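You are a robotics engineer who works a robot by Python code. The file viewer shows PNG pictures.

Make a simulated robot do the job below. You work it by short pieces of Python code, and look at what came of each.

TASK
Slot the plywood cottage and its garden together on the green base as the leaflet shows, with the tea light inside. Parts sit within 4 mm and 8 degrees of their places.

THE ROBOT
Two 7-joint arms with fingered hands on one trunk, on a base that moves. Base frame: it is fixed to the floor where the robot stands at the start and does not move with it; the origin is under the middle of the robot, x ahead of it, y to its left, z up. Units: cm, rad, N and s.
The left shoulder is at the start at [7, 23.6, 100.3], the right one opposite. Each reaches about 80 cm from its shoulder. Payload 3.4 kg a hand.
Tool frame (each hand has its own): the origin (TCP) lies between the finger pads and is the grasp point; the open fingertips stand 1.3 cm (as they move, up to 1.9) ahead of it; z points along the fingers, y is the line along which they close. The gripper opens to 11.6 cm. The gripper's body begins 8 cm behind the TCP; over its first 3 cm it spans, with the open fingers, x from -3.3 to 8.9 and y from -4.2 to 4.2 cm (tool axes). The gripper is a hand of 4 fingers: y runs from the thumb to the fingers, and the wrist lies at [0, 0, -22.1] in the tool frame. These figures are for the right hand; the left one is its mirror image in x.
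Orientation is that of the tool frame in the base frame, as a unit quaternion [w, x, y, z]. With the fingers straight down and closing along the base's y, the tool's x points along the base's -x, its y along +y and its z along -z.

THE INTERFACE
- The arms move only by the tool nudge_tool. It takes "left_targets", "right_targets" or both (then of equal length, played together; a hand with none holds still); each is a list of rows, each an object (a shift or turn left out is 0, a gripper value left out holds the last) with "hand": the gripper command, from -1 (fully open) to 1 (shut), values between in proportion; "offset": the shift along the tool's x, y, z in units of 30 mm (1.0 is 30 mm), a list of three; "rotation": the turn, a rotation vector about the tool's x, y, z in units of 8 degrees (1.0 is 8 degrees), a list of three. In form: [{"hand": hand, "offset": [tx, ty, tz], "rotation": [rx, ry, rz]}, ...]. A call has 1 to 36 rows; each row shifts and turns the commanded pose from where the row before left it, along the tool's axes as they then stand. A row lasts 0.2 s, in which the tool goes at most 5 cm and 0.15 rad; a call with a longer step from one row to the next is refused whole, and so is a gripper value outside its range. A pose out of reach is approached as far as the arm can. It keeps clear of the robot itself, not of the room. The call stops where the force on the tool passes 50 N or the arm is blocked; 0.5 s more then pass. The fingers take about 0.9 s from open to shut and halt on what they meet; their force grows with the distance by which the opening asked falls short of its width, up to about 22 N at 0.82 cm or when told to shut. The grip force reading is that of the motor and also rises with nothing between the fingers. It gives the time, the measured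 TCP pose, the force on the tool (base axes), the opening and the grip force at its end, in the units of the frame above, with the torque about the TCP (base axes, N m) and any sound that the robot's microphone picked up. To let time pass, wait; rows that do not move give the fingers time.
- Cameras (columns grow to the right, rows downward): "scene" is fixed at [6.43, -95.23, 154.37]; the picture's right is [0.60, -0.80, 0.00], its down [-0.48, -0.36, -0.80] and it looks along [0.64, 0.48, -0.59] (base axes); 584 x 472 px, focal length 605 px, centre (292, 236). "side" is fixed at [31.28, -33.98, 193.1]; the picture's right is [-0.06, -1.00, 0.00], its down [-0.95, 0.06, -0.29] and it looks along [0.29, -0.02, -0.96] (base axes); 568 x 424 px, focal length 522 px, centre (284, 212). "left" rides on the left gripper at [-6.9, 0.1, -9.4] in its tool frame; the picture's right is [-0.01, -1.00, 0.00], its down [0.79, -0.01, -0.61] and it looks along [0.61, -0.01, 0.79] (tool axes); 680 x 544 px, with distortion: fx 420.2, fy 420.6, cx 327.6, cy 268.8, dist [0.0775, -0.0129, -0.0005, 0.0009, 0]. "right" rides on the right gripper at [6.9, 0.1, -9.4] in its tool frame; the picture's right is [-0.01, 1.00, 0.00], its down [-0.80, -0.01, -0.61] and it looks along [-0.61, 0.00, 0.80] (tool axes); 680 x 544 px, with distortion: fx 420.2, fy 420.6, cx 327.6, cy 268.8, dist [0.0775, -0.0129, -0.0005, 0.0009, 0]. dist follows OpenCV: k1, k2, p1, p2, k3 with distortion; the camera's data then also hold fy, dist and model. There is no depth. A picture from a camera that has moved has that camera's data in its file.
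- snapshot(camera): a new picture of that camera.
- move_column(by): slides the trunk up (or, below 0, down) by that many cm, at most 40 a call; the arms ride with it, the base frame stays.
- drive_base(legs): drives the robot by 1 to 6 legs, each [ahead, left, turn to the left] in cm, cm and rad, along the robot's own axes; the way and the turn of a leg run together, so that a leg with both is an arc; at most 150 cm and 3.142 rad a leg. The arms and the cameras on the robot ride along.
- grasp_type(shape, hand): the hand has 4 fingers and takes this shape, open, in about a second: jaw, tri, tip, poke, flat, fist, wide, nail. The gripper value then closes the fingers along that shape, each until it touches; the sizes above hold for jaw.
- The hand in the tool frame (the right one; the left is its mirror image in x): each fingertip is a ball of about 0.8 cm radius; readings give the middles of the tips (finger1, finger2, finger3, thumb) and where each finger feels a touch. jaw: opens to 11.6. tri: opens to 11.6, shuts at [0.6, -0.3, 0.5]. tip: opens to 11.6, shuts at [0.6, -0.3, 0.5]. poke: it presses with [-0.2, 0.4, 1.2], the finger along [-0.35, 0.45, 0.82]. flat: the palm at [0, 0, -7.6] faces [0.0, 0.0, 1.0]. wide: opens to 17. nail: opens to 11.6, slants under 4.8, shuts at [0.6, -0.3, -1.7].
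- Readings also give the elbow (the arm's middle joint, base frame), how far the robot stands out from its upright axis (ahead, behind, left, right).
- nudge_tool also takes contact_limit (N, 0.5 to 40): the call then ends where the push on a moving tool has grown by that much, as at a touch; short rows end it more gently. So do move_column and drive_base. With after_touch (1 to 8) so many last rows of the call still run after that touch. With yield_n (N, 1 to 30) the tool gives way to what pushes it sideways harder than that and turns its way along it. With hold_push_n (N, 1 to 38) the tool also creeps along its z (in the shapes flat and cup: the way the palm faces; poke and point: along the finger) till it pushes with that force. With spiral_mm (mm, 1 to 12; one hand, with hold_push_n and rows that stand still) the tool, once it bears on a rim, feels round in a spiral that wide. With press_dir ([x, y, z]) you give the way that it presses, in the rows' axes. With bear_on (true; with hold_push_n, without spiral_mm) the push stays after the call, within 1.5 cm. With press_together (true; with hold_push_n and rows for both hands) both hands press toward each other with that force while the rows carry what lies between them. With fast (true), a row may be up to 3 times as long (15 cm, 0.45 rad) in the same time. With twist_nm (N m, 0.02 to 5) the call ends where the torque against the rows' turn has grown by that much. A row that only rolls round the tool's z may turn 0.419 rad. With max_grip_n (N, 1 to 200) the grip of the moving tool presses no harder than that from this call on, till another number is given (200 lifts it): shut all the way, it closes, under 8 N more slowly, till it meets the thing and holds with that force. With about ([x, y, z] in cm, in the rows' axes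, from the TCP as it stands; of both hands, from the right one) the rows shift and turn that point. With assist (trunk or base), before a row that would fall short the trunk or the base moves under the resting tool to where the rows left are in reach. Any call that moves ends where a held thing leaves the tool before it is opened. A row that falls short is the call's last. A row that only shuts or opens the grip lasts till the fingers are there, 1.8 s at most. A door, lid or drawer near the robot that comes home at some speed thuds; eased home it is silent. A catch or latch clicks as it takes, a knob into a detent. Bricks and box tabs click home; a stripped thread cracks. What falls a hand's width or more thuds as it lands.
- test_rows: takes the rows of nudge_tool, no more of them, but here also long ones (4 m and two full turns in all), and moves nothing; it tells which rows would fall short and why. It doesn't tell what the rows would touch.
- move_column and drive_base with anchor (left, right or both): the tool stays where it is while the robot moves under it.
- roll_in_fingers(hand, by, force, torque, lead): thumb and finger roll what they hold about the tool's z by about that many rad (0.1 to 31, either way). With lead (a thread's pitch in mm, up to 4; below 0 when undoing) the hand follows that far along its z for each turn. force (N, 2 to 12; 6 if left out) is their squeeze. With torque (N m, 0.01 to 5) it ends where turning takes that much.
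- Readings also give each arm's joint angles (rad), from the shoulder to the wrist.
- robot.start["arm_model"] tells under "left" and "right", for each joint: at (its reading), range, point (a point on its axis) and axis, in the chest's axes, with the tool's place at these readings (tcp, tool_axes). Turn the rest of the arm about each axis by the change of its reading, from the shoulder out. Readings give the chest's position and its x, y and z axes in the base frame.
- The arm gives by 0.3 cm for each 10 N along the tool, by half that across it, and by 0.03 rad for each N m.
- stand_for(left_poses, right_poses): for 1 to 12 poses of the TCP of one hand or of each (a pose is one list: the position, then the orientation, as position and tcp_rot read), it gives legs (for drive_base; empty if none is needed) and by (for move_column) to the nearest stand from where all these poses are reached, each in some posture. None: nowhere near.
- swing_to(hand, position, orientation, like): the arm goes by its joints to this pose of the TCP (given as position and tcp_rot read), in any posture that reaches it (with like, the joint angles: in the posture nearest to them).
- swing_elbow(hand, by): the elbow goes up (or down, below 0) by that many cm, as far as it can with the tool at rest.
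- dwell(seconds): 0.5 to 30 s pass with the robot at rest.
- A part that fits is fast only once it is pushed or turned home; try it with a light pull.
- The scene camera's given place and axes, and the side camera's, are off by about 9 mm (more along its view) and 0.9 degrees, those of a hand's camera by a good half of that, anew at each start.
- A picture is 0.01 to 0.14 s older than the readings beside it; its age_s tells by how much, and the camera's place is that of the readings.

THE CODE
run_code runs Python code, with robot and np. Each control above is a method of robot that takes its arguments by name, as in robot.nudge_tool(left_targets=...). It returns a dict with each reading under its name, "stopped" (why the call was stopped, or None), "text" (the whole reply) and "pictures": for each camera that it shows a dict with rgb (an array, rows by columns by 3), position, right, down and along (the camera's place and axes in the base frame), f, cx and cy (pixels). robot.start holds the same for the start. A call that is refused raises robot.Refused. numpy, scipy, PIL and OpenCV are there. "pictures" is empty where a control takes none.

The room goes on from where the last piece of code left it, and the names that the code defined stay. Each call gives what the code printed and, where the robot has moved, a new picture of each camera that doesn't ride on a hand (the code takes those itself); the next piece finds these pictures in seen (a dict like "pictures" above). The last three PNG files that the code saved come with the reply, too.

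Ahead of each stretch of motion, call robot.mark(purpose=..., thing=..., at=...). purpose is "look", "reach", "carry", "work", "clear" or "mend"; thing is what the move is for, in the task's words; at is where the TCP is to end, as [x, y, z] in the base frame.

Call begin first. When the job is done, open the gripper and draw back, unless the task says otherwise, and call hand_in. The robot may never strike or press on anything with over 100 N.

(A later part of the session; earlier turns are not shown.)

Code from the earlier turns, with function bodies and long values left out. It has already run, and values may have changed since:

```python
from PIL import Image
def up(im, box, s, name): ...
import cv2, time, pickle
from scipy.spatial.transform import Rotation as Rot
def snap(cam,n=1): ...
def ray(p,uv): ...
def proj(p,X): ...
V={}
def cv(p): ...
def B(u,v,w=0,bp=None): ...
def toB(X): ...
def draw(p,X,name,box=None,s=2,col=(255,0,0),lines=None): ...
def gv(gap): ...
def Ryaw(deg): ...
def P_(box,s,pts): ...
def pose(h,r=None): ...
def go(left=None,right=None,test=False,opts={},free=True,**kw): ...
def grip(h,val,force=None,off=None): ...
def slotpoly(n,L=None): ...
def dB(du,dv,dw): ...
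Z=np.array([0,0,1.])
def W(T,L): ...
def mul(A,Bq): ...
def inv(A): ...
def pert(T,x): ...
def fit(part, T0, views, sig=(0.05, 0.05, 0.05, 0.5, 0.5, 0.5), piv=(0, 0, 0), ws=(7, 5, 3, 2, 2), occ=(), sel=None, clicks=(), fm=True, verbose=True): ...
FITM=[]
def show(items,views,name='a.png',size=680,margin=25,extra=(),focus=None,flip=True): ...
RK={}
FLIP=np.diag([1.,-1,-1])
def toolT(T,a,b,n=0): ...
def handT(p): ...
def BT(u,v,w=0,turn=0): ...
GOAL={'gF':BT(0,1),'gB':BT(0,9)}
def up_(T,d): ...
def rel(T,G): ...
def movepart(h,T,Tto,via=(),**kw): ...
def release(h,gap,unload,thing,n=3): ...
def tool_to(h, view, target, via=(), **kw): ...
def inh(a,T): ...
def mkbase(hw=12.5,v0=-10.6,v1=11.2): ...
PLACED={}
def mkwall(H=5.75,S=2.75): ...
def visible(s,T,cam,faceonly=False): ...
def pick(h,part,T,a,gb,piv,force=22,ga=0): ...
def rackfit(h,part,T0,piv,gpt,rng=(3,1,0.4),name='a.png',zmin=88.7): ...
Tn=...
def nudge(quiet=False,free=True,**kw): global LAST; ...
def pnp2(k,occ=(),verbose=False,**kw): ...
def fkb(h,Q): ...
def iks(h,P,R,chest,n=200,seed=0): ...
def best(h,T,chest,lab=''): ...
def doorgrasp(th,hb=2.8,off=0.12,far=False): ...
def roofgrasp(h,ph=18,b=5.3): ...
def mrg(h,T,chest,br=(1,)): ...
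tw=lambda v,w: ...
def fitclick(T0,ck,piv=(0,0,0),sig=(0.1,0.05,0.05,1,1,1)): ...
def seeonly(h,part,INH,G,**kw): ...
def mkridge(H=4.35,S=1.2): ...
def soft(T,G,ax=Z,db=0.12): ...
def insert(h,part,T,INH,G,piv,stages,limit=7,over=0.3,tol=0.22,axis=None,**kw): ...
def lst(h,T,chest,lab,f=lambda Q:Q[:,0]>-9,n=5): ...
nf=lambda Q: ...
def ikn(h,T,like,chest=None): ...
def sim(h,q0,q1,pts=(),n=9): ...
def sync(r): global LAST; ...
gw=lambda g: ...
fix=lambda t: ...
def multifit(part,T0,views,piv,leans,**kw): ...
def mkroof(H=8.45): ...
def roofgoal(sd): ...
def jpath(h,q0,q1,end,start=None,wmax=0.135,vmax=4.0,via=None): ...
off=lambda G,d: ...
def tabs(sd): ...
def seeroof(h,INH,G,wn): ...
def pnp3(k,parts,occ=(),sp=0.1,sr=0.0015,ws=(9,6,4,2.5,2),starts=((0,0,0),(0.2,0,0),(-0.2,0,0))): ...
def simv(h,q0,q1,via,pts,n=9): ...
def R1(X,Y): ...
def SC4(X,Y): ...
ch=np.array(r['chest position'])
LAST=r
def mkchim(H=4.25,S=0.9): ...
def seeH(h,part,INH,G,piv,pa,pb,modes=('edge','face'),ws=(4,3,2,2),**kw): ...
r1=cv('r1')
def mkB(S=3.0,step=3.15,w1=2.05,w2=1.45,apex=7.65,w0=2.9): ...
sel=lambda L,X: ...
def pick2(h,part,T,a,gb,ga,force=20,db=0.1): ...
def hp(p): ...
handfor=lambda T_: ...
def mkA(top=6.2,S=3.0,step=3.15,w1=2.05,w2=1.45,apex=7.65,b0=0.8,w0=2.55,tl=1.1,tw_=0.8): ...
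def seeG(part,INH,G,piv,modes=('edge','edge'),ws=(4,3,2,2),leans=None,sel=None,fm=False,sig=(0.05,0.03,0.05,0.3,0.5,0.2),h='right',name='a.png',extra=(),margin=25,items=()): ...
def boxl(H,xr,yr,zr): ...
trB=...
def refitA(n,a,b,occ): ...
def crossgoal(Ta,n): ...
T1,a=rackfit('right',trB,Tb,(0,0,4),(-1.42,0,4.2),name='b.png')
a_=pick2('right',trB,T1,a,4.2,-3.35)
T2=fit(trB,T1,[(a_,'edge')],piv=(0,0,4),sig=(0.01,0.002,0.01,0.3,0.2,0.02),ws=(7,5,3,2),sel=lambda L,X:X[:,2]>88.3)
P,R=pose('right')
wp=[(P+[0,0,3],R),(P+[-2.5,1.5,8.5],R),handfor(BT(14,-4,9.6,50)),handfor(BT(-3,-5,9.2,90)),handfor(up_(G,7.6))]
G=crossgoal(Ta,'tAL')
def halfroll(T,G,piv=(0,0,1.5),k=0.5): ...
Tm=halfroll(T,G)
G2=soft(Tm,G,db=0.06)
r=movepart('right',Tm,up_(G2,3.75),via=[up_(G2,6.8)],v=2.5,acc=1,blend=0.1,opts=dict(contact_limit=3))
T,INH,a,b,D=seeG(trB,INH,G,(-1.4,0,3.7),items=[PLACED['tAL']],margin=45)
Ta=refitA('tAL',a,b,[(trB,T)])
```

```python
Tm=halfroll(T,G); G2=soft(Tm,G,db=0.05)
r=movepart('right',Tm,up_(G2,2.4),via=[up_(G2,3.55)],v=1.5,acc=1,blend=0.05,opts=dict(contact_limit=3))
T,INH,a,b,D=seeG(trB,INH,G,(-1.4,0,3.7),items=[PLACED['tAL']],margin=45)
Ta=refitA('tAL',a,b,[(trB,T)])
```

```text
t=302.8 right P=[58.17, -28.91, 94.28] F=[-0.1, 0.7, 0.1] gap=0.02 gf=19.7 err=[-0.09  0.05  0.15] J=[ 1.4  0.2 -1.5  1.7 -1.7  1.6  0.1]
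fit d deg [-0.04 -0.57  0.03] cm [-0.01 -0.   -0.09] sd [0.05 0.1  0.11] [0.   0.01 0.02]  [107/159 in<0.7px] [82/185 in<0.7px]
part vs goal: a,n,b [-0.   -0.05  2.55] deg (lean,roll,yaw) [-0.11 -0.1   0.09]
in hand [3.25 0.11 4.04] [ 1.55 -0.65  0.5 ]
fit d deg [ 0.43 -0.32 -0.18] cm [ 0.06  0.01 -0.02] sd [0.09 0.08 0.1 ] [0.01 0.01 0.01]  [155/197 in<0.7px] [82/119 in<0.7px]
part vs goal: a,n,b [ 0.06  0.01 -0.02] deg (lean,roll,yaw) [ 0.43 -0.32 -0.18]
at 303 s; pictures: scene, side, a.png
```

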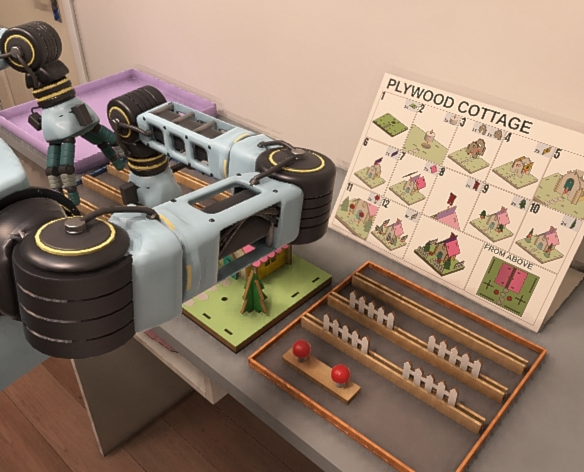

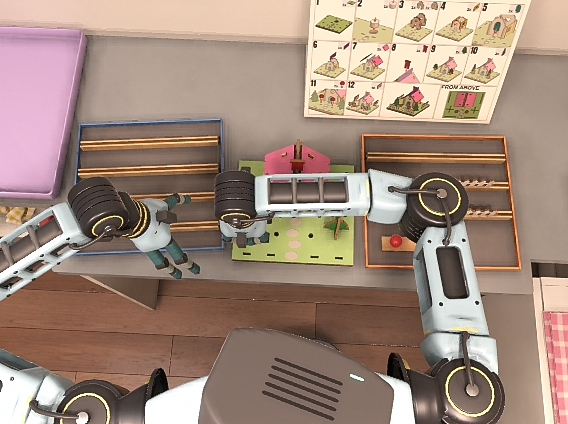

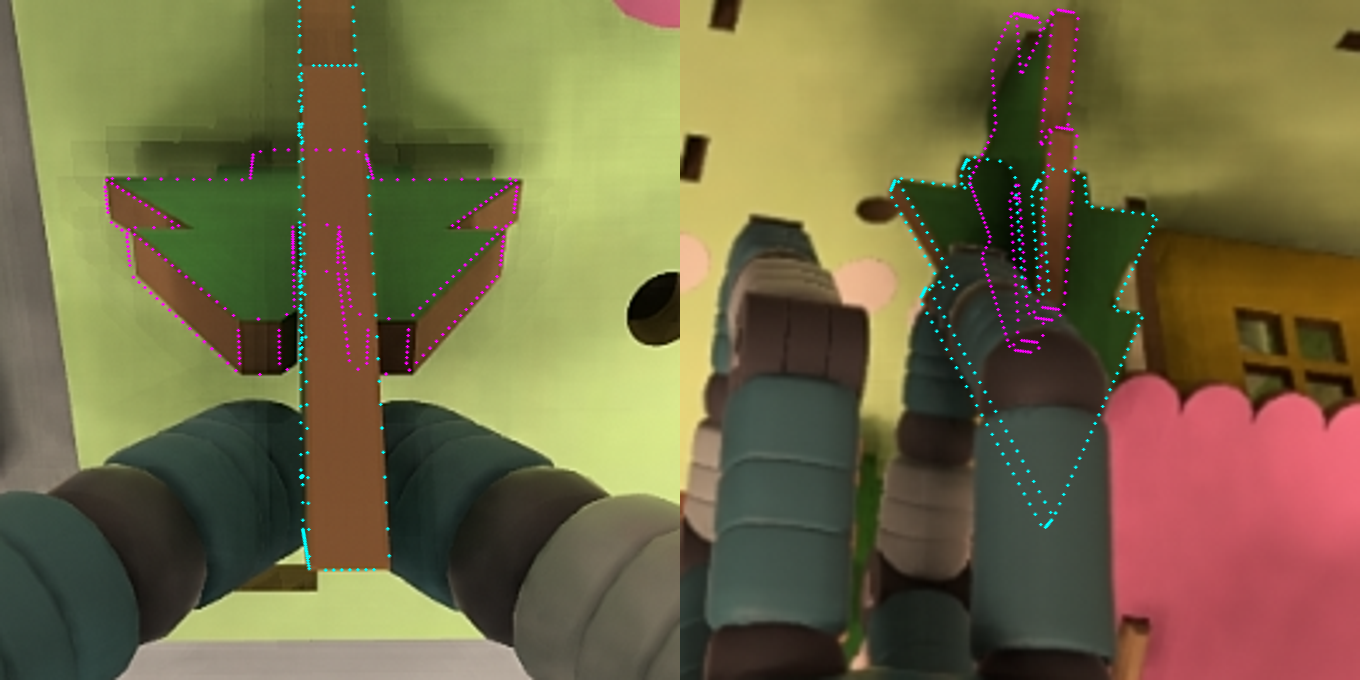

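```python
r=movepart('right',T,up_((np.r_[T[0][:2],G[0][2]],T[1]),-0.3),v=2.0,acc=1,opts=dict(contact_limit=5))
T,INH,a,b,D=seeG(trB,INH,G,(-1.4,0,3.7),items=[PLACED['tAL']],margin=45)
V['scene5']=snap('scene',6); V['side5']=snap('side',6)
r3=cv('r3'); up(r3['rgb'],(290,260,380,440),5,'b.png'); up(V['scene5']['rgb'],(275,325,375,410),9,'c.png')
```

```text
t=305.2 right P=[58.02, -28.99, 91.81] F=[-0.1, 0.2, 1.5] gap=0.02 gf=19.6 err=[-0.08 -0.05  0.41] J=[ 1.4  0.2 -1.6  1.7 -1.8  1.6  0.1]
STOPPED stopped in row 8 (right hand): the force on the tool changed by as much as was asked; the commanded pose now lies on the row's line, as far along as the tool got
fit d deg [-0.42  0.31 -1.12] cm [0.   0.11 0.18] sd [0.05 0.13 0.11] [0.01 0.01 0.02]  [106/116 in<0.7px] [84/174 in<0.7px]
part vs goal: a,n,b [-0.04  0.08  0.09] deg (lean,roll,yaw) [-0.59  0.18 -0.99]
in hand [3.23 0.07 3.86] [ 1.12 -0.97  1.61]
at 305 s; pictures: scene, side, a.png, b.png, c.png
```

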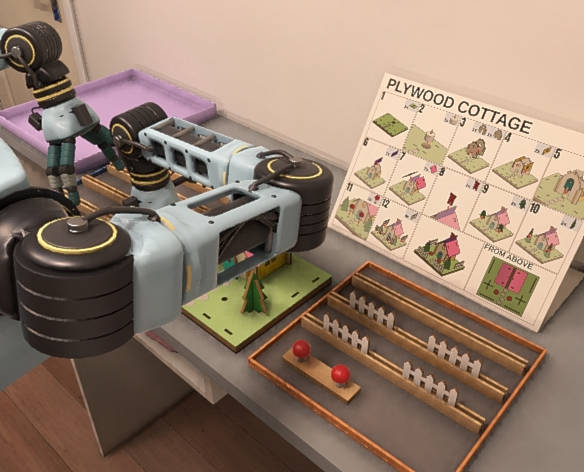

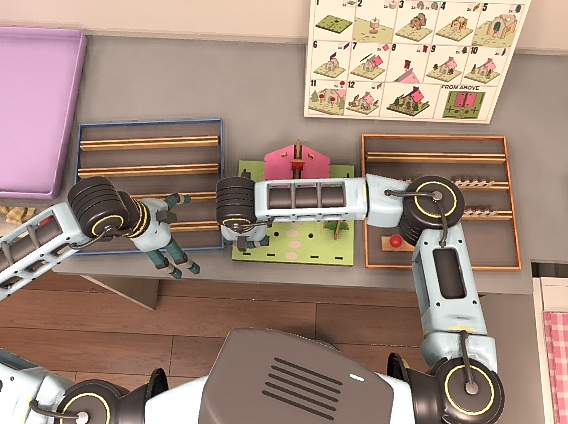

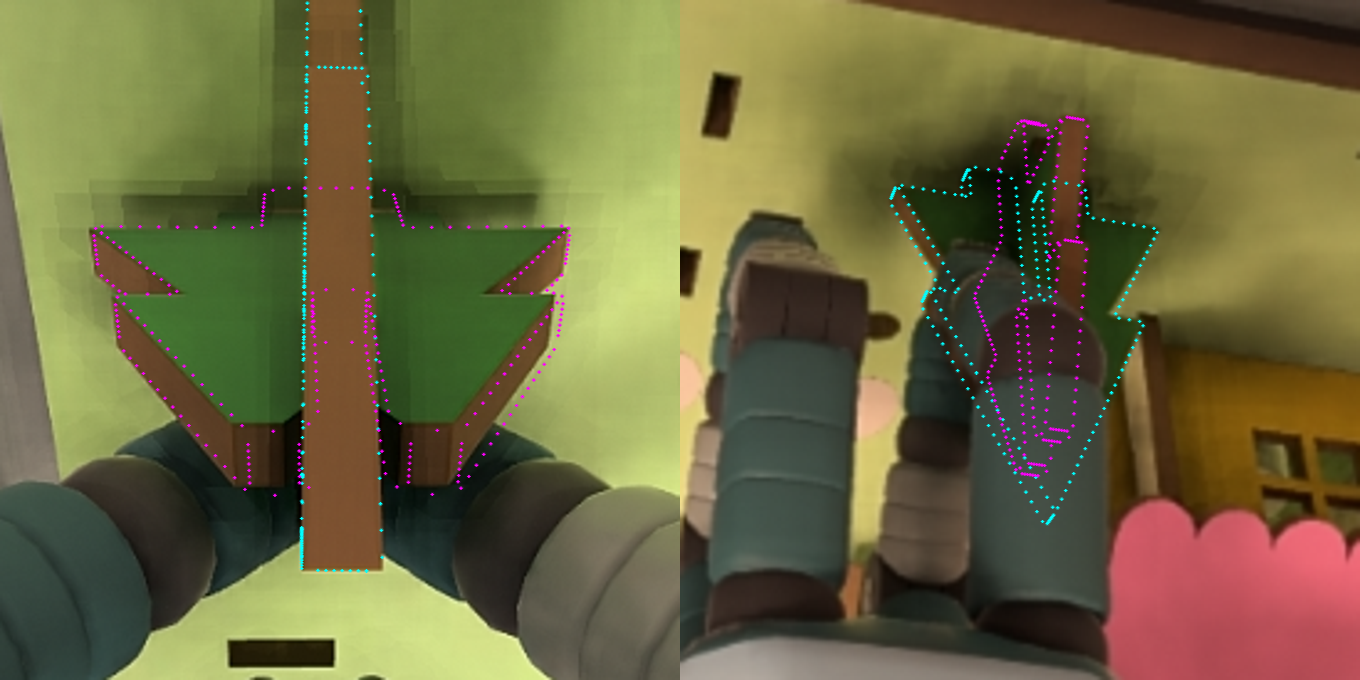

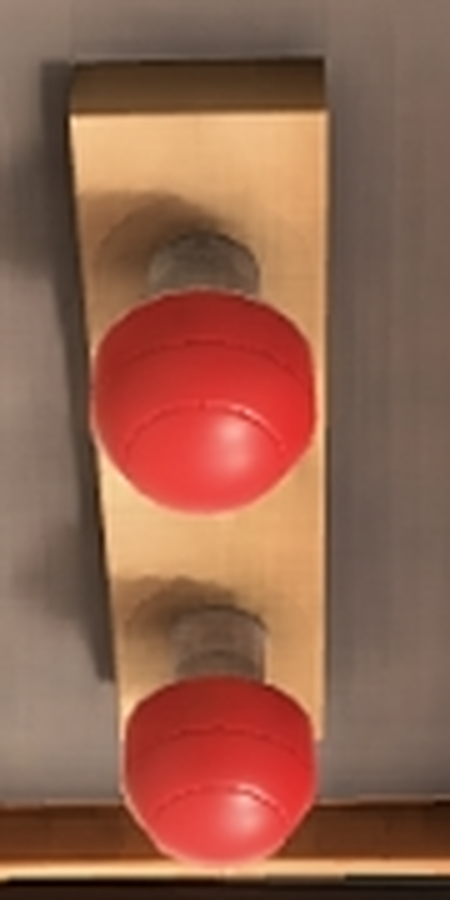

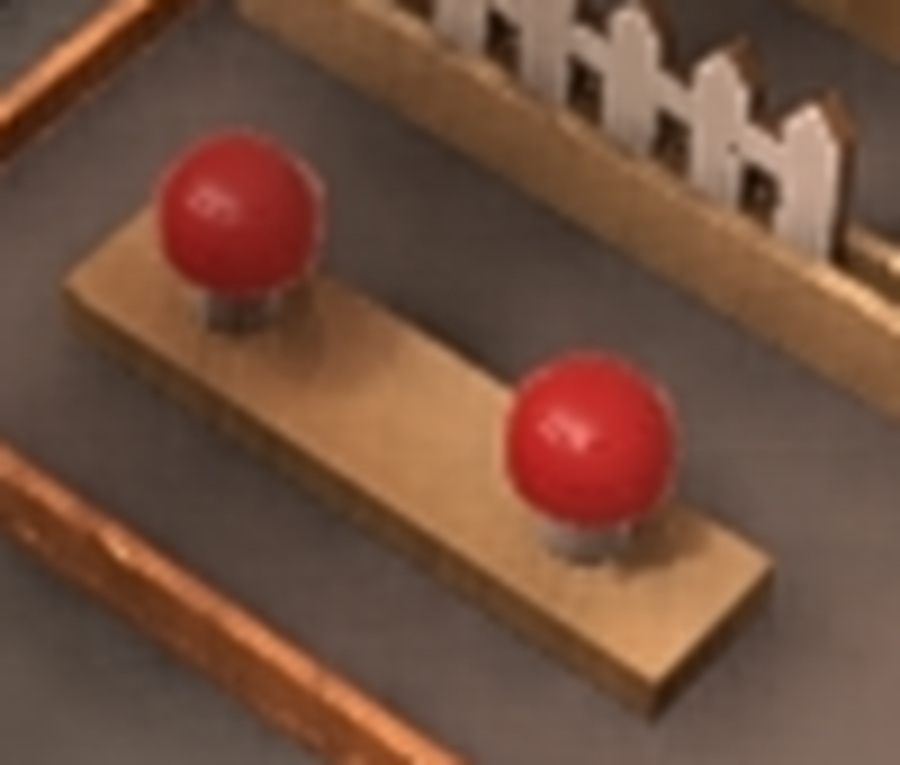

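```python
s5=cv('scene5'); d5=cv('side5')
def zat(p,uv,c,r):  # height where the pixel's ray meets the near side of a cylinder radius r about vertical axis c
    o=p['position']; d=ray(p,np.array(uv,float)); d=np.ravel(d[1] if isinstance(d,tuple) else d); e=o[:2]-c; A_=d[:2]@d[:2]; B_=2*e@d[:2]; C_=e@e-r*r; disc=B_*B_-4*A_*C_
    t=(-B_-np.sqrt(max(disc,0)))/(2*A_); return o[2]+t*d[2]
cm=np.array([55.18,-65.97]); box=(290,260,380,440)
for lab,XY,r_ in (('stem bottom',(205,233),0.65),('cap bottom',(205,288),1.3),('ring1',(205,340),1.3),('ring2',(205,402),1.0),('ring2',(205,402),0.9),('top',(205,514),0.0)):
    print(lab,r_,zat(r3,P_(box,5,XY),cm,r_))
def ring(c,z,r,n=40): a=np.linspace(0,2*np.pi,n); return np.c_[c[0]+r*np.cos(a),c[1]+r*np.sin(a),np.full(n,z)]
def mush_lines(c,z0,prof): return [ring(c,z0+z,r) for r,z in prof]
prof=[(0.65,0),(1.3,1.4),(1.3,2.15),(1.0,2.8),(0.4,3.2)]
ims=[]
for p in (r3,s5,r1,d5):
    q=proj(p,np.r_[cm,89.5])[0]; rr=int(np.linalg.norm(proj(p,np.r_[cm,89.5]+2.6*p['right'])[0]-q))+1
    ims.append(cv2.resize(draw(p,None,None,(int(q[0])-rr,int(q[1])-rr,int(q[0])+rr,int(q[1])+rr),420/(2*rr),lines=[(l,(0,255,255)) for l in mush_lines(cm,87.9,prof)]),(420,420)))
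Image.fromarray(np.hstack(ims)).save('a.png')
```

```text
stem bottom 0.65 87.61333509285812
cap bottom 1.3 89.25232629902301
ring1 1.3 90.07224972003752
ring2 1.0 90.70800560174337
ring2 0.9 90.61359687781552
top 0.0 91.39916945492253
at 305 s; pictures: a.png
```

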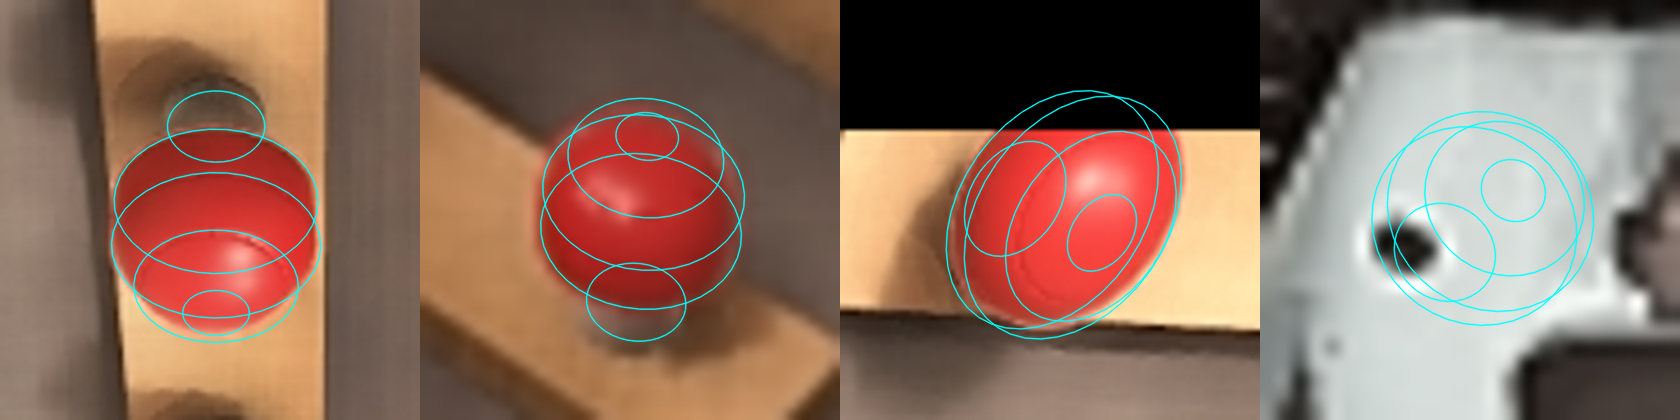

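```python
class Rev:
    def __init__(s,prof):
        s.p=np.array(prof,float); s.t=0; s.pts=s.p
    def ins(s,X):
        r=np.hypot(X[...,0],X[...,1]); z=X[...,2]; out=np.zeros(r.shape,bool)
        for (r0,z0),(r1_,z1) in zip(s.p[:-1],s.p[1:]):
            if z1>z0: out|=(z>=z0+1e-4)&(z<=z1+1e-4)&(r<r0+(r1_-r0)*(z-z0)/(z1-z0)-0.025)
        return out
    def blocked(s,X,c):
        d=c-X; n=np.linalg.norm(d,axis=1,keepdims=True); d=d/n; t0=((np.array([0,0,1.2])-X)*d).sum(1); t=np.clip(t0[:,None]+np.linspace(-3,3,60),0.08,None)
        return s.ins(X[:,None]+t[...,None]*d[:,None]).any(1)
    def visible(s,T,pos,face=False):
        c=T[1].T@(pos-T[0]); L=[];TG=[]; p=s.p; N=[np.array([b[1]-a[1],-(b[0]-a[0])])/np.linalg.norm(b-a) for a,b in zip(p[:-1],p[1:])]
        for i in range(1,len(p)-1):
            r,z=p[i]; an=np.linspace(0,2*np.pi,int(max(16,r*50)),endpoint=False); e=np.c_[np.cos(an),np.sin(an),0*an]; X=e*r+[0,0,z]
            f=[((e*n[0]+[0,0,n[1]])*(c-X)).sum(1)>0 for n in (N[i-1],N[i])]; k=f[0]^f[1]
            L.append(X[k]); TG.append(np.c_[-e[:,1],e[:,0],0*an][k])
        rc=np.hypot(c[0],c[1]); ac=np.arctan2(c[1],c[0])
        for (a,b),n in zip(zip(p[:-1],p[1:]),N):
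            if abs(n[0])<1e-3: continue
            cs=(a[0]-n[1]/n[0]*(c[2]-a[1]))/rc
            if abs(cs)<1:
                for sg in(1,-1):
                    an=ac+sg*np.arccos(cs); e=np.array([np.cos(an),np.sin(an),0]); m=int(np.linalg.norm(b-a)/0.12)+1; q=a+(b-a)*((np.arange(m)+.5)/m)[:,None]
                    L.append(q[:,:1]*e+q[:,1:]*Z); d=(b-a)/np.linalg.norm(b-a); TG.append(np.tile(d[0]*e+d[1]*Z,(m,1)))
        L=np.vstack(L); TG=np.vstack(TG); k=~s.blocked(L,c); L,TG=L[k],TG[k]
        return L,TG,None,np.ones(len(L),bool),0*L
def mkM(rs=0.65,z1=1.6,z2=2.4,r3_=0.92,z3=3.0,z4=3.25,R=1.3,rp=0.47,pl=1.1,r4=0.3):
    return Rev([(0,-pl),(rp-0.12,-pl),(rp,-pl+0.2),(rp,0),(rs,0),(rs,z1),(R,z1),(R,z2),(r3_,z3),(r4,z4),(0,z4)])
mush=mkM()
for n,c in (('m1',(55.64,-59.03)),('m2',(55.18,-65.97))):
    RK[n]=fit(mush,(np.r_[c,87.7],np.eye(3)),[(r3,'edge'),(s5,'edge'),(r1,'edge')],piv=(0,0,2),sig=(0.005,0.005,1e-4,0.3,0.3,0.1),ws=(4,3,2),fm=False,sel=lambda L,X:L[:,2]>=0); print(RK[n][0])
show([(mush,RK['m2'])],[r3,s5,r1],size=500,margin=8,name='a.png')
for lab,T_ in (('m1',(RK['m1'][0]+[-1.8,0.7,2.45],Ryaw(242))),('m2',(RK['m2'][0]+[-1.8,-0.5,2.45],Ryaw(286))),('mR',(B(2.9,-6.5,2.45),Ryaw(242))),('mL',(B(-2.9,-6.5,2.45),Ryaw(286)))):
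    best('right',T_,ch,lab); print('     near:',ikn('right',T_,[1.3,0.8,-1.4,2.2,-1.7,1.6,-0.1]))
```

```text
fit d deg [-0.21  0.14 -0.  ] cm [ 0.06 -0.   -0.02] sd [0.26 0.26 0.01] [0.01 0.02 0.02]  [79/113 in<0.7px] [83/109 in<0.7px] [43/79 in<0.7px]
[ 55.69 -59.04  87.68]
fit d deg [-0.27  0.17 -0.  ] cm [ 0.05  0.11 -0.19] sd [0.28 0.27 0.01] [0.01 0.02 0.02]  [80/109 in<0.7px] [83/108 in<0.7px] [23/52 in<0.7px]
[ 55.22 -65.86  87.51]
m1 | 0.20 [1.8, 1.3, -2.1, 2.3, -1.7, 1.3, -0.0] | 0.10 [0.2, 1.0, -0.4, 2.3, 1.0, -1.9, 2.9]
     near: (array([ 1.18,  1.3 , -1.47,  2.32, -1.83,  1.44, -0.06]), np.float64(0.00026371606106600056))
m2 | 0.24 [1.9, 1.5, -2.2, 2.3, -1.8, 1.3, -1.1] | 0.24 [1.3, 1.6, -1.6, 2.3, 1.4, -1.3, 2.0]
     near: (array([ 1.2 ,  1.55, -1.5 ,  2.27, -1.78,  1.35, -1.11]), np.float64(0.0006411627214845568))
mR | 0.46 [1.8, 0.5, -2.1, 2.0, -1.5, 1.1, 0.4] | 0.26 [1.8, 0.5, -2.0, 2.0, 1.6, -1.2, -2.7]
     near: (array([ 1.22,  0.61, -1.49,  2.05, -1.87,  1.6 ,  0.33]), np.float64(0.00021947705517447047))
mL | 0.62 [1.7, 0.3, -1.9, 1.9, -1.6, 1.3, -0.3] | 0.28 [1.1, 0.4, -1.4, 1.9, 1.2, -1.7, 2.7]
     near: (array([ 1.29,  0.4 , -1.55,  1.89, -1.84,  1.57, -0.37]), np.float64(0.00022571589417186977))
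at 305 s; pictures: a.png
```

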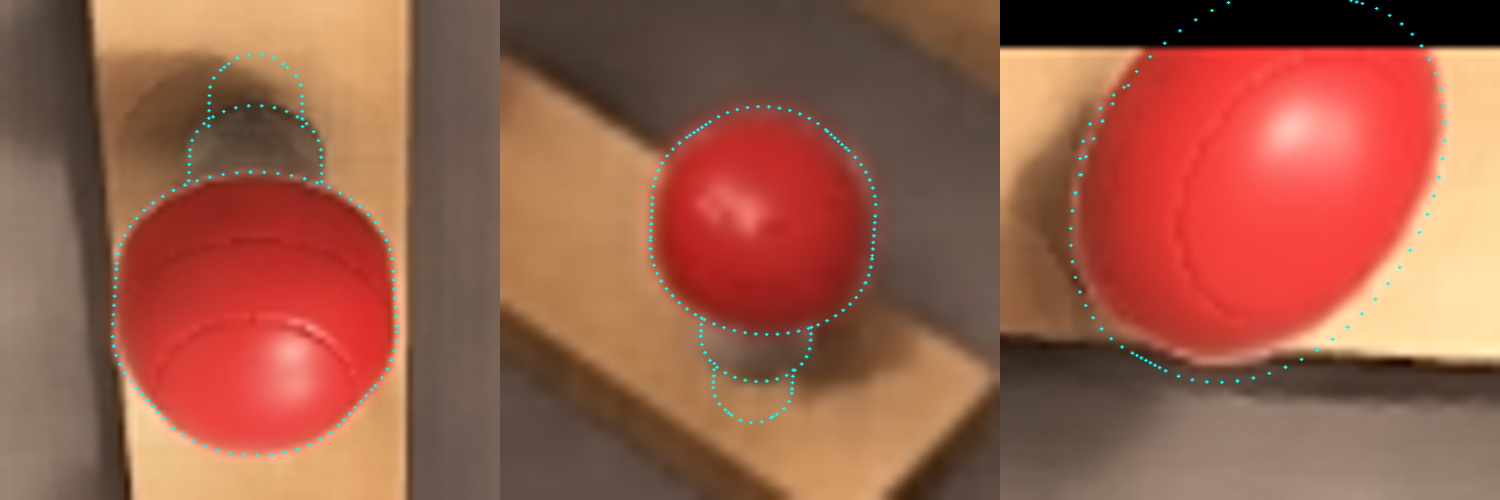

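```python
PLACED['tBL']=(trB,GOAL['tBL'])
release('right',2.4,0.05,"second crossing tree (slot from below)",n=3)
P,R=pose('right'); Rm=Ryaw(242); Tm=(np.r_[RK['m1'][0][:2],87.65],Rm@FLIP); Tg=toolT(Tm,-1.87,2.45)
wp=[(P+dB(0,-0.6,6.2),R),(B(-3,-7.5,10.8),R,gv(4.6)),(B(12,-8,10.6),Rm),(Tg[0]+[0,0.5,6.5],Rm),(Tg[0]+[0,0,3.3],Rm)]
go(right=wp,test=True)
robot.mark(purpose="reach",thing="first mushroom",at=list(Tg[0]))
r=go(right=wp)
V['ob']=snap('left',4); b=pnp2('ob',[]); V['side3']=snap('side',3); d3=cv('side3')
Tt=fit(trB,GOAL['tBL'],[(b,'edge')],piv=(0,0,0),sig=(0.005,0.03,0.02,0.1,0.03,0.15),ws=(3,2),fm=False,sel=lambda L,X:L[:,2]>0.5,occ=[PLACED['tAL']]); rel(Tt,GOAL['tBL'])
show([(trB,GOAL['tBL']),PLACED['tAL']],[b,d3],size=560,margin=20,name='a.png')
V['g']=snap('right',3); a=cv('g')
T1=fit(mush,Tm,[(a,'edge')],piv=(0,0,2),sig=(0.005,0.005,1e-4,0.3,0.3,0.02),ws=(9,6,4,3,2),fm=True,sel=lambda L,X:L[:,2]>=0); print(T1[0])
show([(mush,T1)],[a],size=560,margin=60,name='b.png')
```

```text
12 every row is in reach
right fingertips at the last pose, as now bent (base frame): [[54.8, -60.8, 92.8], [51.4, -59.0, 92.7], [53.3, -55.4, 92.7], [56.7, -57.2, 92.8]]
t=310.4 right P=[54.2, -58.01, 93.05] F=[0.2, -0.4, -0.4] gap=4.7 gf=0.2 err=[ 0.09  0.14 -0.35] J=[ 1.3  1.3 -1.4  2.3 -1.7  1.5 -0. ]
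fit d deg [ 0.51  0.46 -1.87] cm [-0.05  0.02  0.05] sd [0.25 0.22 0.51] [0.02 0.03 0.03]  [134/164 in<0.7px]
part vs goal: a,n,b [-0.05  0.02  0.05] deg (lean,roll,yaw) [ 0.51  0.46 -1.87]
fit d deg [ 0.    0.02 -0.  ] cm [-0.08  0.19 -0.05] sd [0.28 0.29 0.01] [0.01 0.01 0.02]  [28/79 in<0.7px]
[ 55.71 -58.83  87.6 ]
at 310 s; pictures: scene, side, a.png, b.png
```

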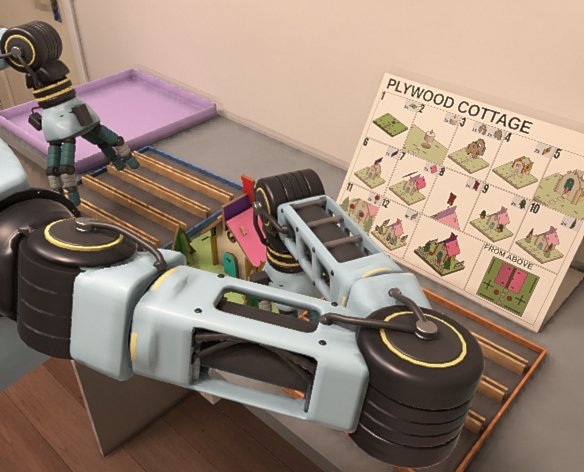

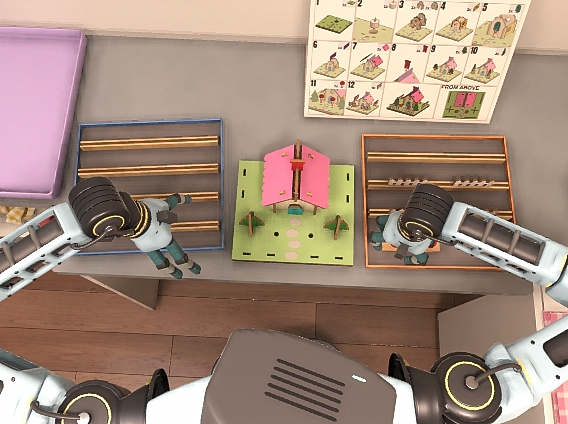

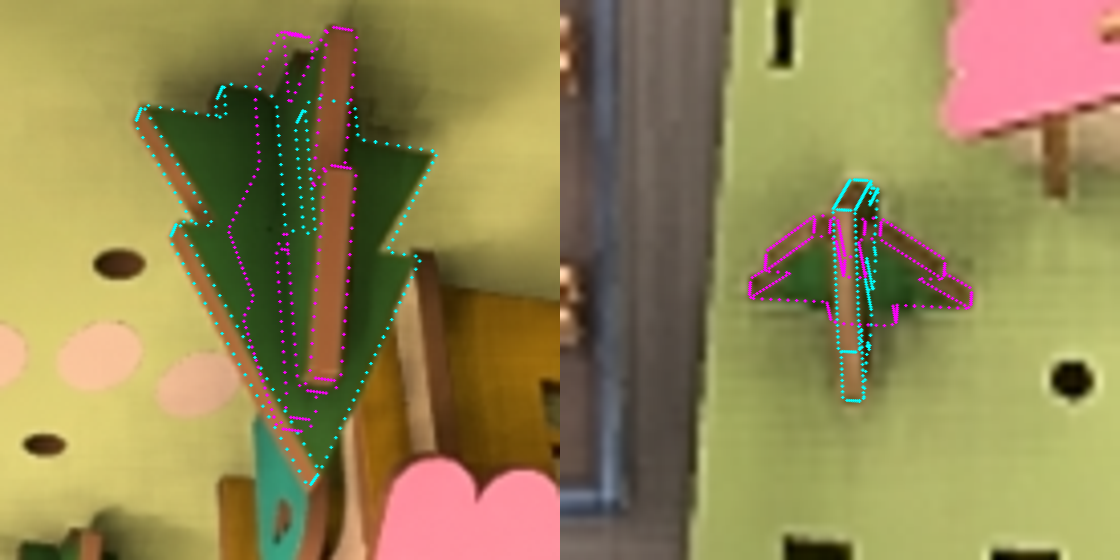

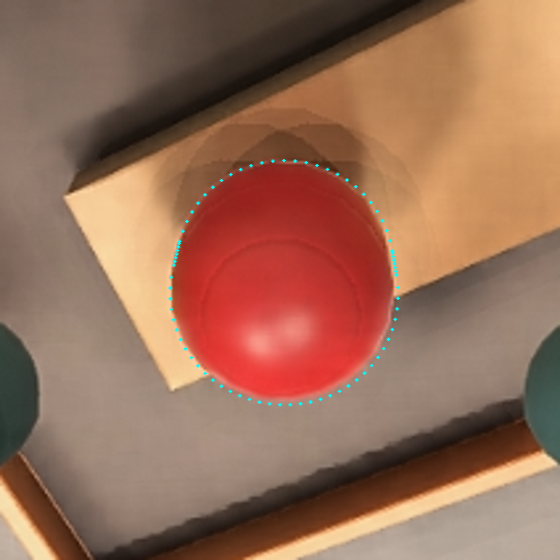

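```python
mush=mkM(R=1.28,r3_=0.9)
T1=fit(mush,T1,[(a,'edge')],piv=(0,0,2),sig=(0.005,0.005,1e-4,0.3,0.3,0.03),ws=(4,3,2),fm=True,sel=lambda L,X:L[:,2]>=0); print(T1[0])
T1=(np.r_[T1[0][:2],87.6],Rm@FLIP)
a_=pick2('right',mush,T1,a,2.45,-1.87)
T2=fit(mush,T1,[(a_,'edge')],piv=(0,0,2),sig=(0.005,0.005,1e-4,0.3,0.3,0.1),ws=(9,6,4,3,2),fm=True,sel=lambda L,X:L[:,2]>=0)
print(T2[0],'cap middle in tool',mul(inv(handT(a_)),(W(T2,(0,0,2.0)),T2[1]))[0],LAST['right_fingertips'])
show([(mush,T2)],[a_],size=560,margin=90,name='b.png')
```

```text
fit d deg [ 0.04 -0.01  0.  ] cm [ 0.    0.02 -0.08] sd [0.28 0.29 0.01] [0.01 0.   0.02]  [59/78 in<0.7px]
[ 55.72 -58.81  87.52]
t=312.1 right P=[54.16, -57.95, 90.26] F=[0.7, -0.2, -0.2] gap=4.7 gf=0.1 err=[ 0.11  0.14 -0.06] J=[ 1.2  1.3 -1.5  2.3 -1.8  1.4 -0. ]
grasp point in tool [-0.03  0.11  0.19]
fit d deg [-0.02  0.07 -0.  ] cm [ 0.02  0.06 -0.2 ] sd [0.28 0.28 0.01] [0.01 0.   0.03]  [59/78 in<0.7px]
[ 55.77 -58.76  87.4 ] cap middle in tool [1.86 0.04 0.85] [[1.97, 3.14, 0.39], [-1.81, 3.07, 0.54], [-1.88, -3.02, 0.47], [1.96, -3.11, 0.36]]
at 312 s; pictures: scene, side, b.png
```

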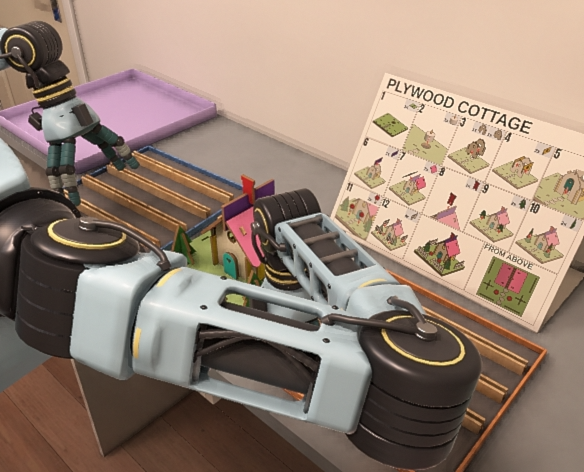

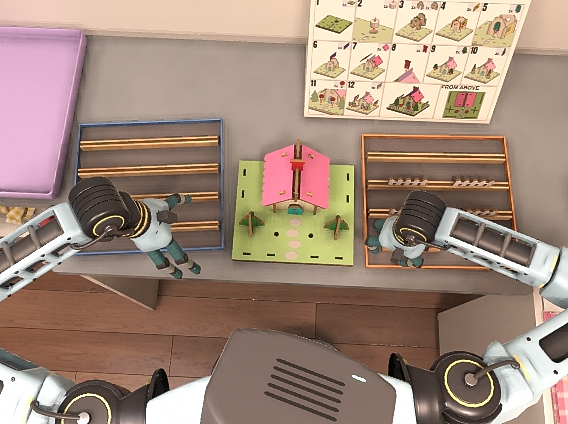

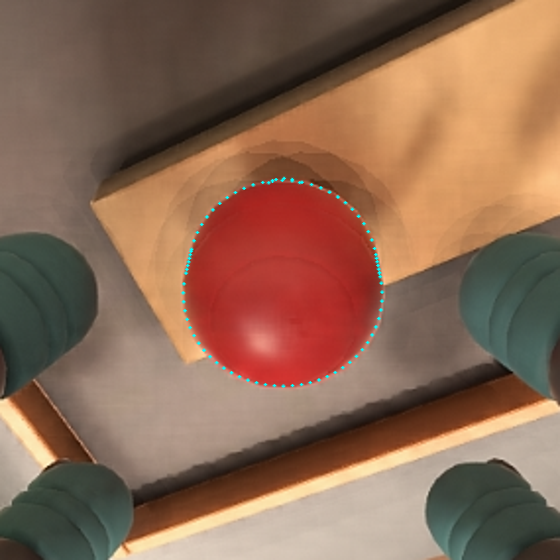

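```python
r=grip('right',1.0,12,off=(0,0,0.32/3))
V['g']=snap('right',3); a=cv('g')
T=fit(mush,(np.r_[T2[0][:2],87.5],T2[1]),[(a,'edge')],piv=(0,0,0),sig=(0.02,0.02,1e-4,0.05,0.05,0.1),ws=(9,6,4,3,2),fm=True,sel=lambda L,X:L[:,2]>=0); INH=inh(a,T)
show([(mush,T)],[a],size=560,margin=90,name='b.png'); print(r['text'][:900])
```

```text
t=314.0 right P=[53.98, -58.13, 89.96] F=[-0.3, 0.2, 0.0] gap=1.66 gf=0.3 err=[-0.15 -0.02  0.02] J=[ 1.2  1.3 -1.5  2.3 -1.8  1.4 -0. ]
  tips [[1.98, 2.36, 0.4], [-1.9, 0.89, 0.52], [-1.92, -0.91, 0.52], [1.9, -1.96, 0.45]]
fit d deg [ 2.12 -1.65 -0.  ] cm [-0.07 -0.23  0.09] sd [0.54 0.3  0.01] [0.01 0.02 0.02]  [72/92 in<0.7px]
in hand [2.   0.06 2.45] [ 2.24  1.3  -0.03]
clock: 314.0
left_position: [55.93, -17.39, 102.42]
left_tcp_rot: [0.121, 0.734, -0.655, 0.134]
left_force: [-0.5, 1.0, -0.5]
left_wrist_torque: [0.04, -0.02, -0.02]
left_finger_gap: 11.59
left_gripper_force: 0.1
left_shape: jaw
left_fingertips: [[-1.87, 6.69, 0.52], [1.99, 6.63, 0.47], [1.9, -6.63, 0.49], [-1.9, -6.66, 0.42]]
left_joint angles: [1.45, 1.258, -1.342, 2.318, -1.381, 1.344, 1.161]
left_elbow: [37.25, 15.35, 119.87]
right_position: [53.98, -58.13, 89.96]
right_tcp_rot: [0.001, 0.97, -0.243, 0.003]
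right_force: [-0.3, 0.2, 0.0]
right_wrist_torque: [-0.01, 0.0, -0.02]
right_finger_gap: 1.66
right_gripper_force: 0.3
right_shape: jaw
right_fingertips: [[1.98, 2.36, 0.4], [-1.9, 0.89, 0.52], [-1.92, -0.91, 0.52], [1.9, -1.96, 0.45]]
right_joint angles: [1.192, 1.288, -1.484, 2.325, -1.845, 1.442, -0.026]
right_elbow: [36.43, -82.39, 117.05]
right joints allow a turn about the to
at 314 s; pictures: scene, side, b.png
```

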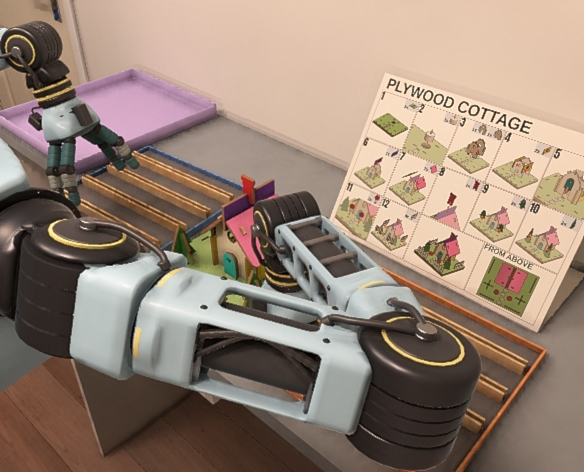

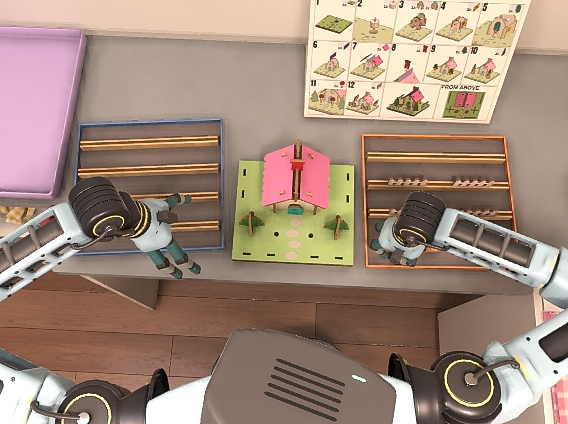

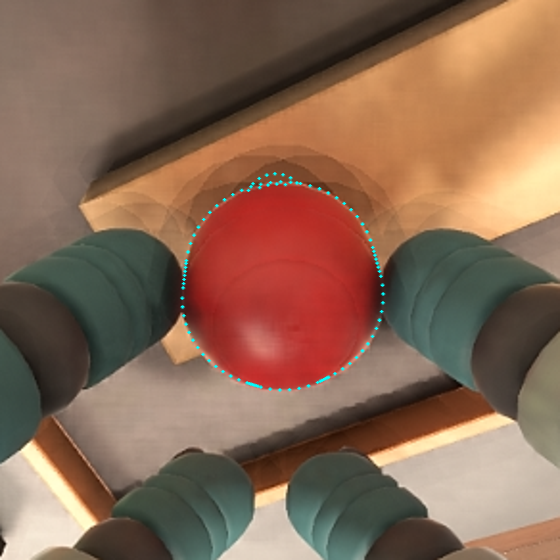

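```python
p=snap('right'); print({k:v for k,v in p['r'].items() if k.startswith('right') or k=='clock'}); print(r['text'][900:])
```

```text
{}
ol's z of: [2.967, -2.967]
trunk travel left (down, up): [-71.2, 22.8]
robot x, y, heading: [19.54, -33.46, -0.0]
stands out: [44.3, 26.3, 55.3, 55.5]
chest position: [19.91, -33.66, 120.44]
chest axes: [[1.0, 0.0033, -0.002], [-0.0033, 1.0, 0.0001], [0.002, -0.0001, 1.0]]
at 314 s; pictures: none, as the robot has not moved
```

```python
r=nudge(right_targets=[{'hand':1.0}],max_grip_n=12); print(r['right_fingertips'],[ (k,v) for k,v in r.items() if 'touch' in k])
V['g']=snap('right',3); a=cv('g')
T=fit(mush,(np.r_[T2[0][:2],87.5],T2[1]),[(a,'edge')],piv=(0,0,0),sig=(0.02,0.02,1e-4,0.05,0.05,0.1),ws=(9,6,4,3,2),fm=True,sel=lambda L,X:L[:,2]>=0); INH=inh(a,T)
show([(mush,T)],[a],size=560,margin=90,name='b.png')
```

```text
t=314.9 right P=[53.98, -58.14, 89.95] F=[-0.4, -0.7, 0.8] gap=1.45 gf=12.0 err=[-0.11 -0.03  0.01] J=[ 1.2  1.3 -1.5  2.3 -1.8  1.4 -0. ]
[[1.9, 2.0, 0.45], [-1.93, 0.52, 0.41], [-2.0, -0.6, 0.35], [1.87, -1.54, 0.28]] [('right_touch', [[1.89, 1.55, 0.44], None, None, [1.78, -1.14, 0.39]])]
fit d deg [ 3.77 -1.1   0.  ] cm [-0.09 -0.2   0.17] sd [0.69 0.29 0.01] [0.01 0.02 0.02]  [52/68 in<0.7px]
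in hand [1.97 0.03 2.36] [ 3.89  0.76 -0.02]
at 315 s; pictures: scene, side, b.png
```

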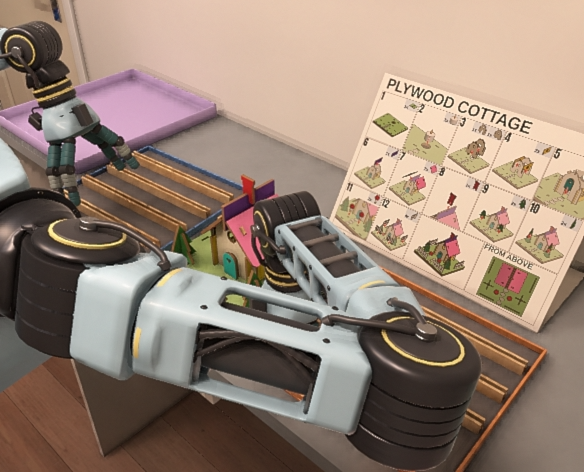

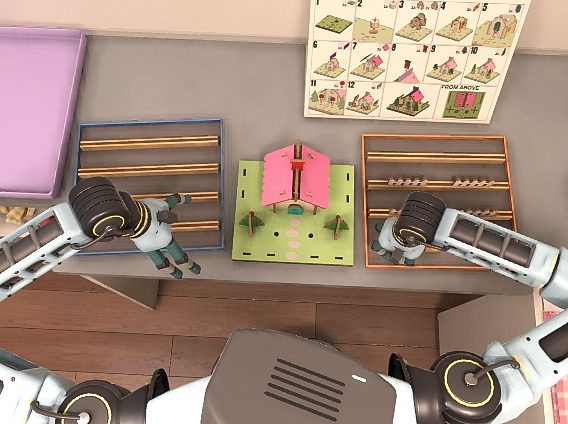

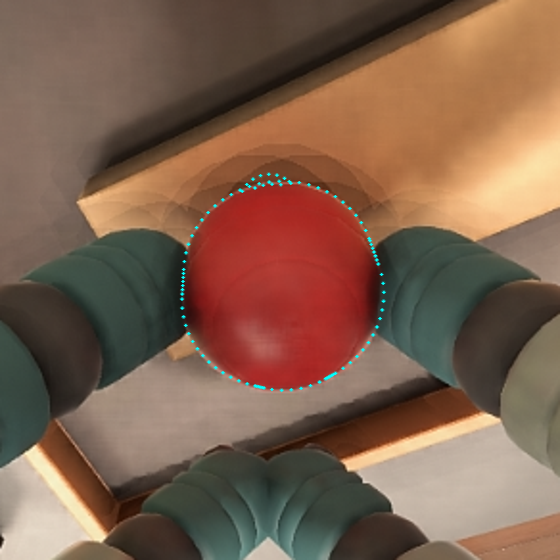

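```python
INH=(np.array([1.9,0.2,2.4]),FLIP.copy())
G=(B(3.6,-4.7,0),Rm@FLIP); GOAL['mR']=G
at=lambda u,v,w:handfor((B(u,v,w),G[1]))
P,R=pose('right'); wp=[(P+[0,0,2.6],R),(P+[-1.0,2.5,4.6],R),at(9,-9.5,4.6),at(4.0,-6.0,3.6),at(3.6,-4.7,2.2)]
robot.mark(purpose="carry",thing="first mushroom",at=list(handfor(G)[0]))
r=go(right=wp)
T,a,b=seeonly('right',mush,INH,G)
show([(mush,T)],[a,b],size=680,margin=40,name='a.png',extra=[slotpoly('mushR')])
```

```text
t=317.6 right P=[56.96, -40.31, 92.59] F=[0.4, -0.5, 0.2] gap=1.42 gf=11.9 err=[0.09 0.34 0.17] J=[ 1.3  0.6 -1.5  2.1 -1.8  1.6  0.4]
part vs goal: a,n,b [-0.12  0.22  2.31] deg (lean,roll,yaw) [ 0.02  0.   -0.06]
at 318 s; pictures: scene, side, a.png
```

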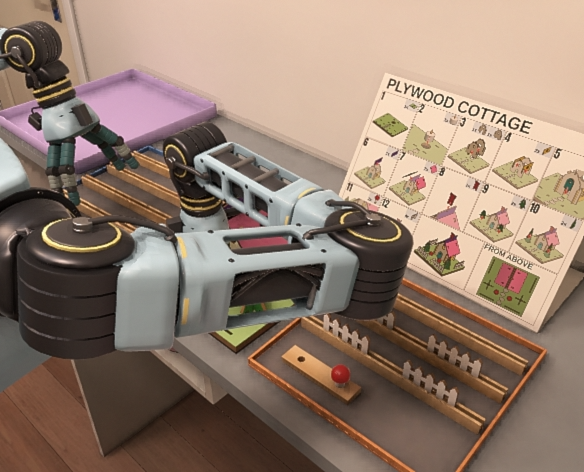

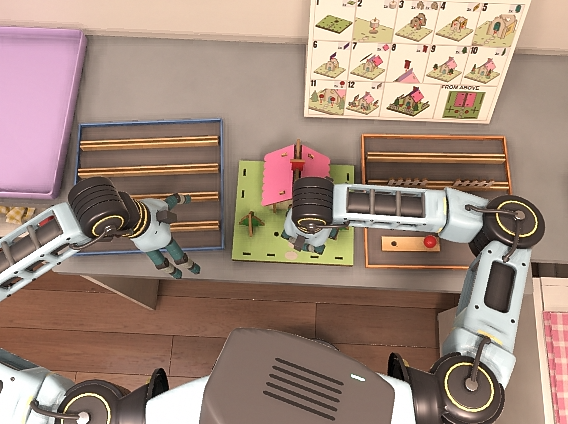

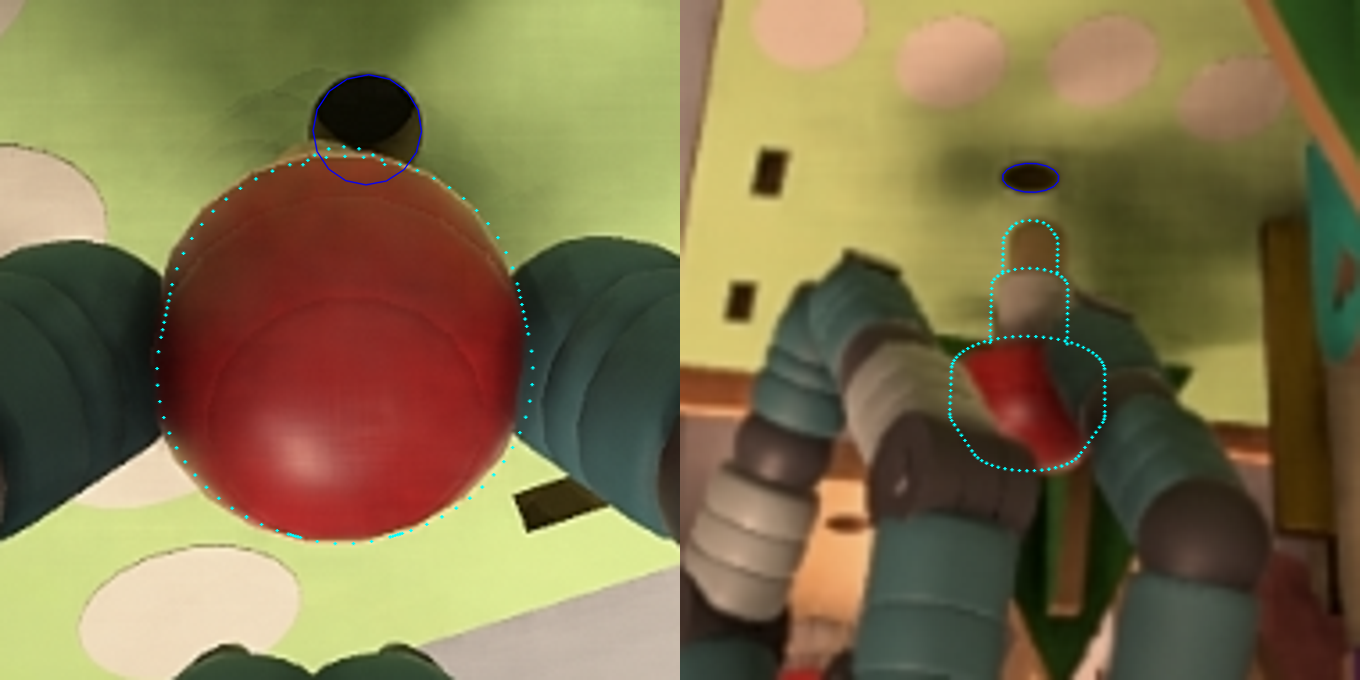

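```python
def mkM(R1_=1.32,R2_=1.24,rs=0.65,z1=1.6,z2=2.4,r3_=0.9,z3=3.0,z4=3.25,rp=0.48,pl=1.1,r4=0.3):
    return Rev([(0,-pl),(rp-0.12,-pl),(rp,-pl+0.2),(rp,0),(rs,0),(rs,z1),(R1_,z1),(R2_,z2),(r3_,z3),(r4,z4),(0,z4)])
def ninl(): return [int((np.abs(((proj(m[0],W(Tn,m[1]))-m[2])*m[3]).sum(1))<0.7).sum()) for m in FITM if m]
class RevV(Rev):
    zmaxfar=1.2
    def visible(s,T,pos,face=False):
        o=Rev.visible(s,T,pos,face)
        if np.linalg.norm(pos-T[0])>20: return o[0],o[1],o[2],o[0][:,2]<s.zmaxfar,o[4]
        return o
res=[]
for R1_,R2_ in ((1.28,1.28),(1.32,1.24),(1.35,1.25),(1.35,1.2),(1.3,1.2),(1.4,1.25)):
    m_=RevV(mkM(R1_,R2_).p); Tn=fit(m_,T,[(a,'edge'),(b,'edge')],piv=(0,0,2),sig=(0.06,0.06,1e-4,0.2,0.2,0.2),ws=(6,4,3,2,2),fm=False,verbose=False); print(R1_,R2_,ninl(),end=' '); rel(Tn,G); res.append((sum(ninl()),m_,Tn))
_,mush,T=max(res,key=lambda x:x[0]); INH=inh(a,T)
show([(mush,T)],[a,b],size=680,margin=40,name='a.png',extra=[slotpoly('mushR')])
```

```text
1.28 1.28 [67, 46] part vs goal: a,n,b [-0.08  0.35  2.33] deg (lean,roll,yaw) [ 2.41 -0.78 -0.06]
1.32 1.24 [60, 48] part vs goal: a,n,b [-0.09  0.31  2.36] deg (lean,roll,yaw) [ 1.59 -1.25 -0.06]
1.35 1.25 [55, 44] part vs goal: a,n,b [-0.11  0.32  2.3 ] deg (lean,roll,yaw) [ 1.54 -2.32 -0.06]
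1.35 1.2 [53, 46] part vs goal: a,n,b [-0.09  0.32  2.36] deg (lean,roll,yaw) [ 2.07 -2.17 -0.06]
1.3 1.2 [48, 38] part vs goal: a,n,b [-0.08  0.29  2.41] deg (lean,roll,yaw) [ 0.65 -0.6  -0.06]
1.4 1.25 [54, 34] part vs goal: a,n,b [-0.08  0.32  2.21] deg (lean,roll,yaw) [ 1.12 -5.32 -0.06]
in hand [1.94 0.07 2.38] [ 2.39  0.78 -0.  ]
at 318 s; pictures: a.png
```

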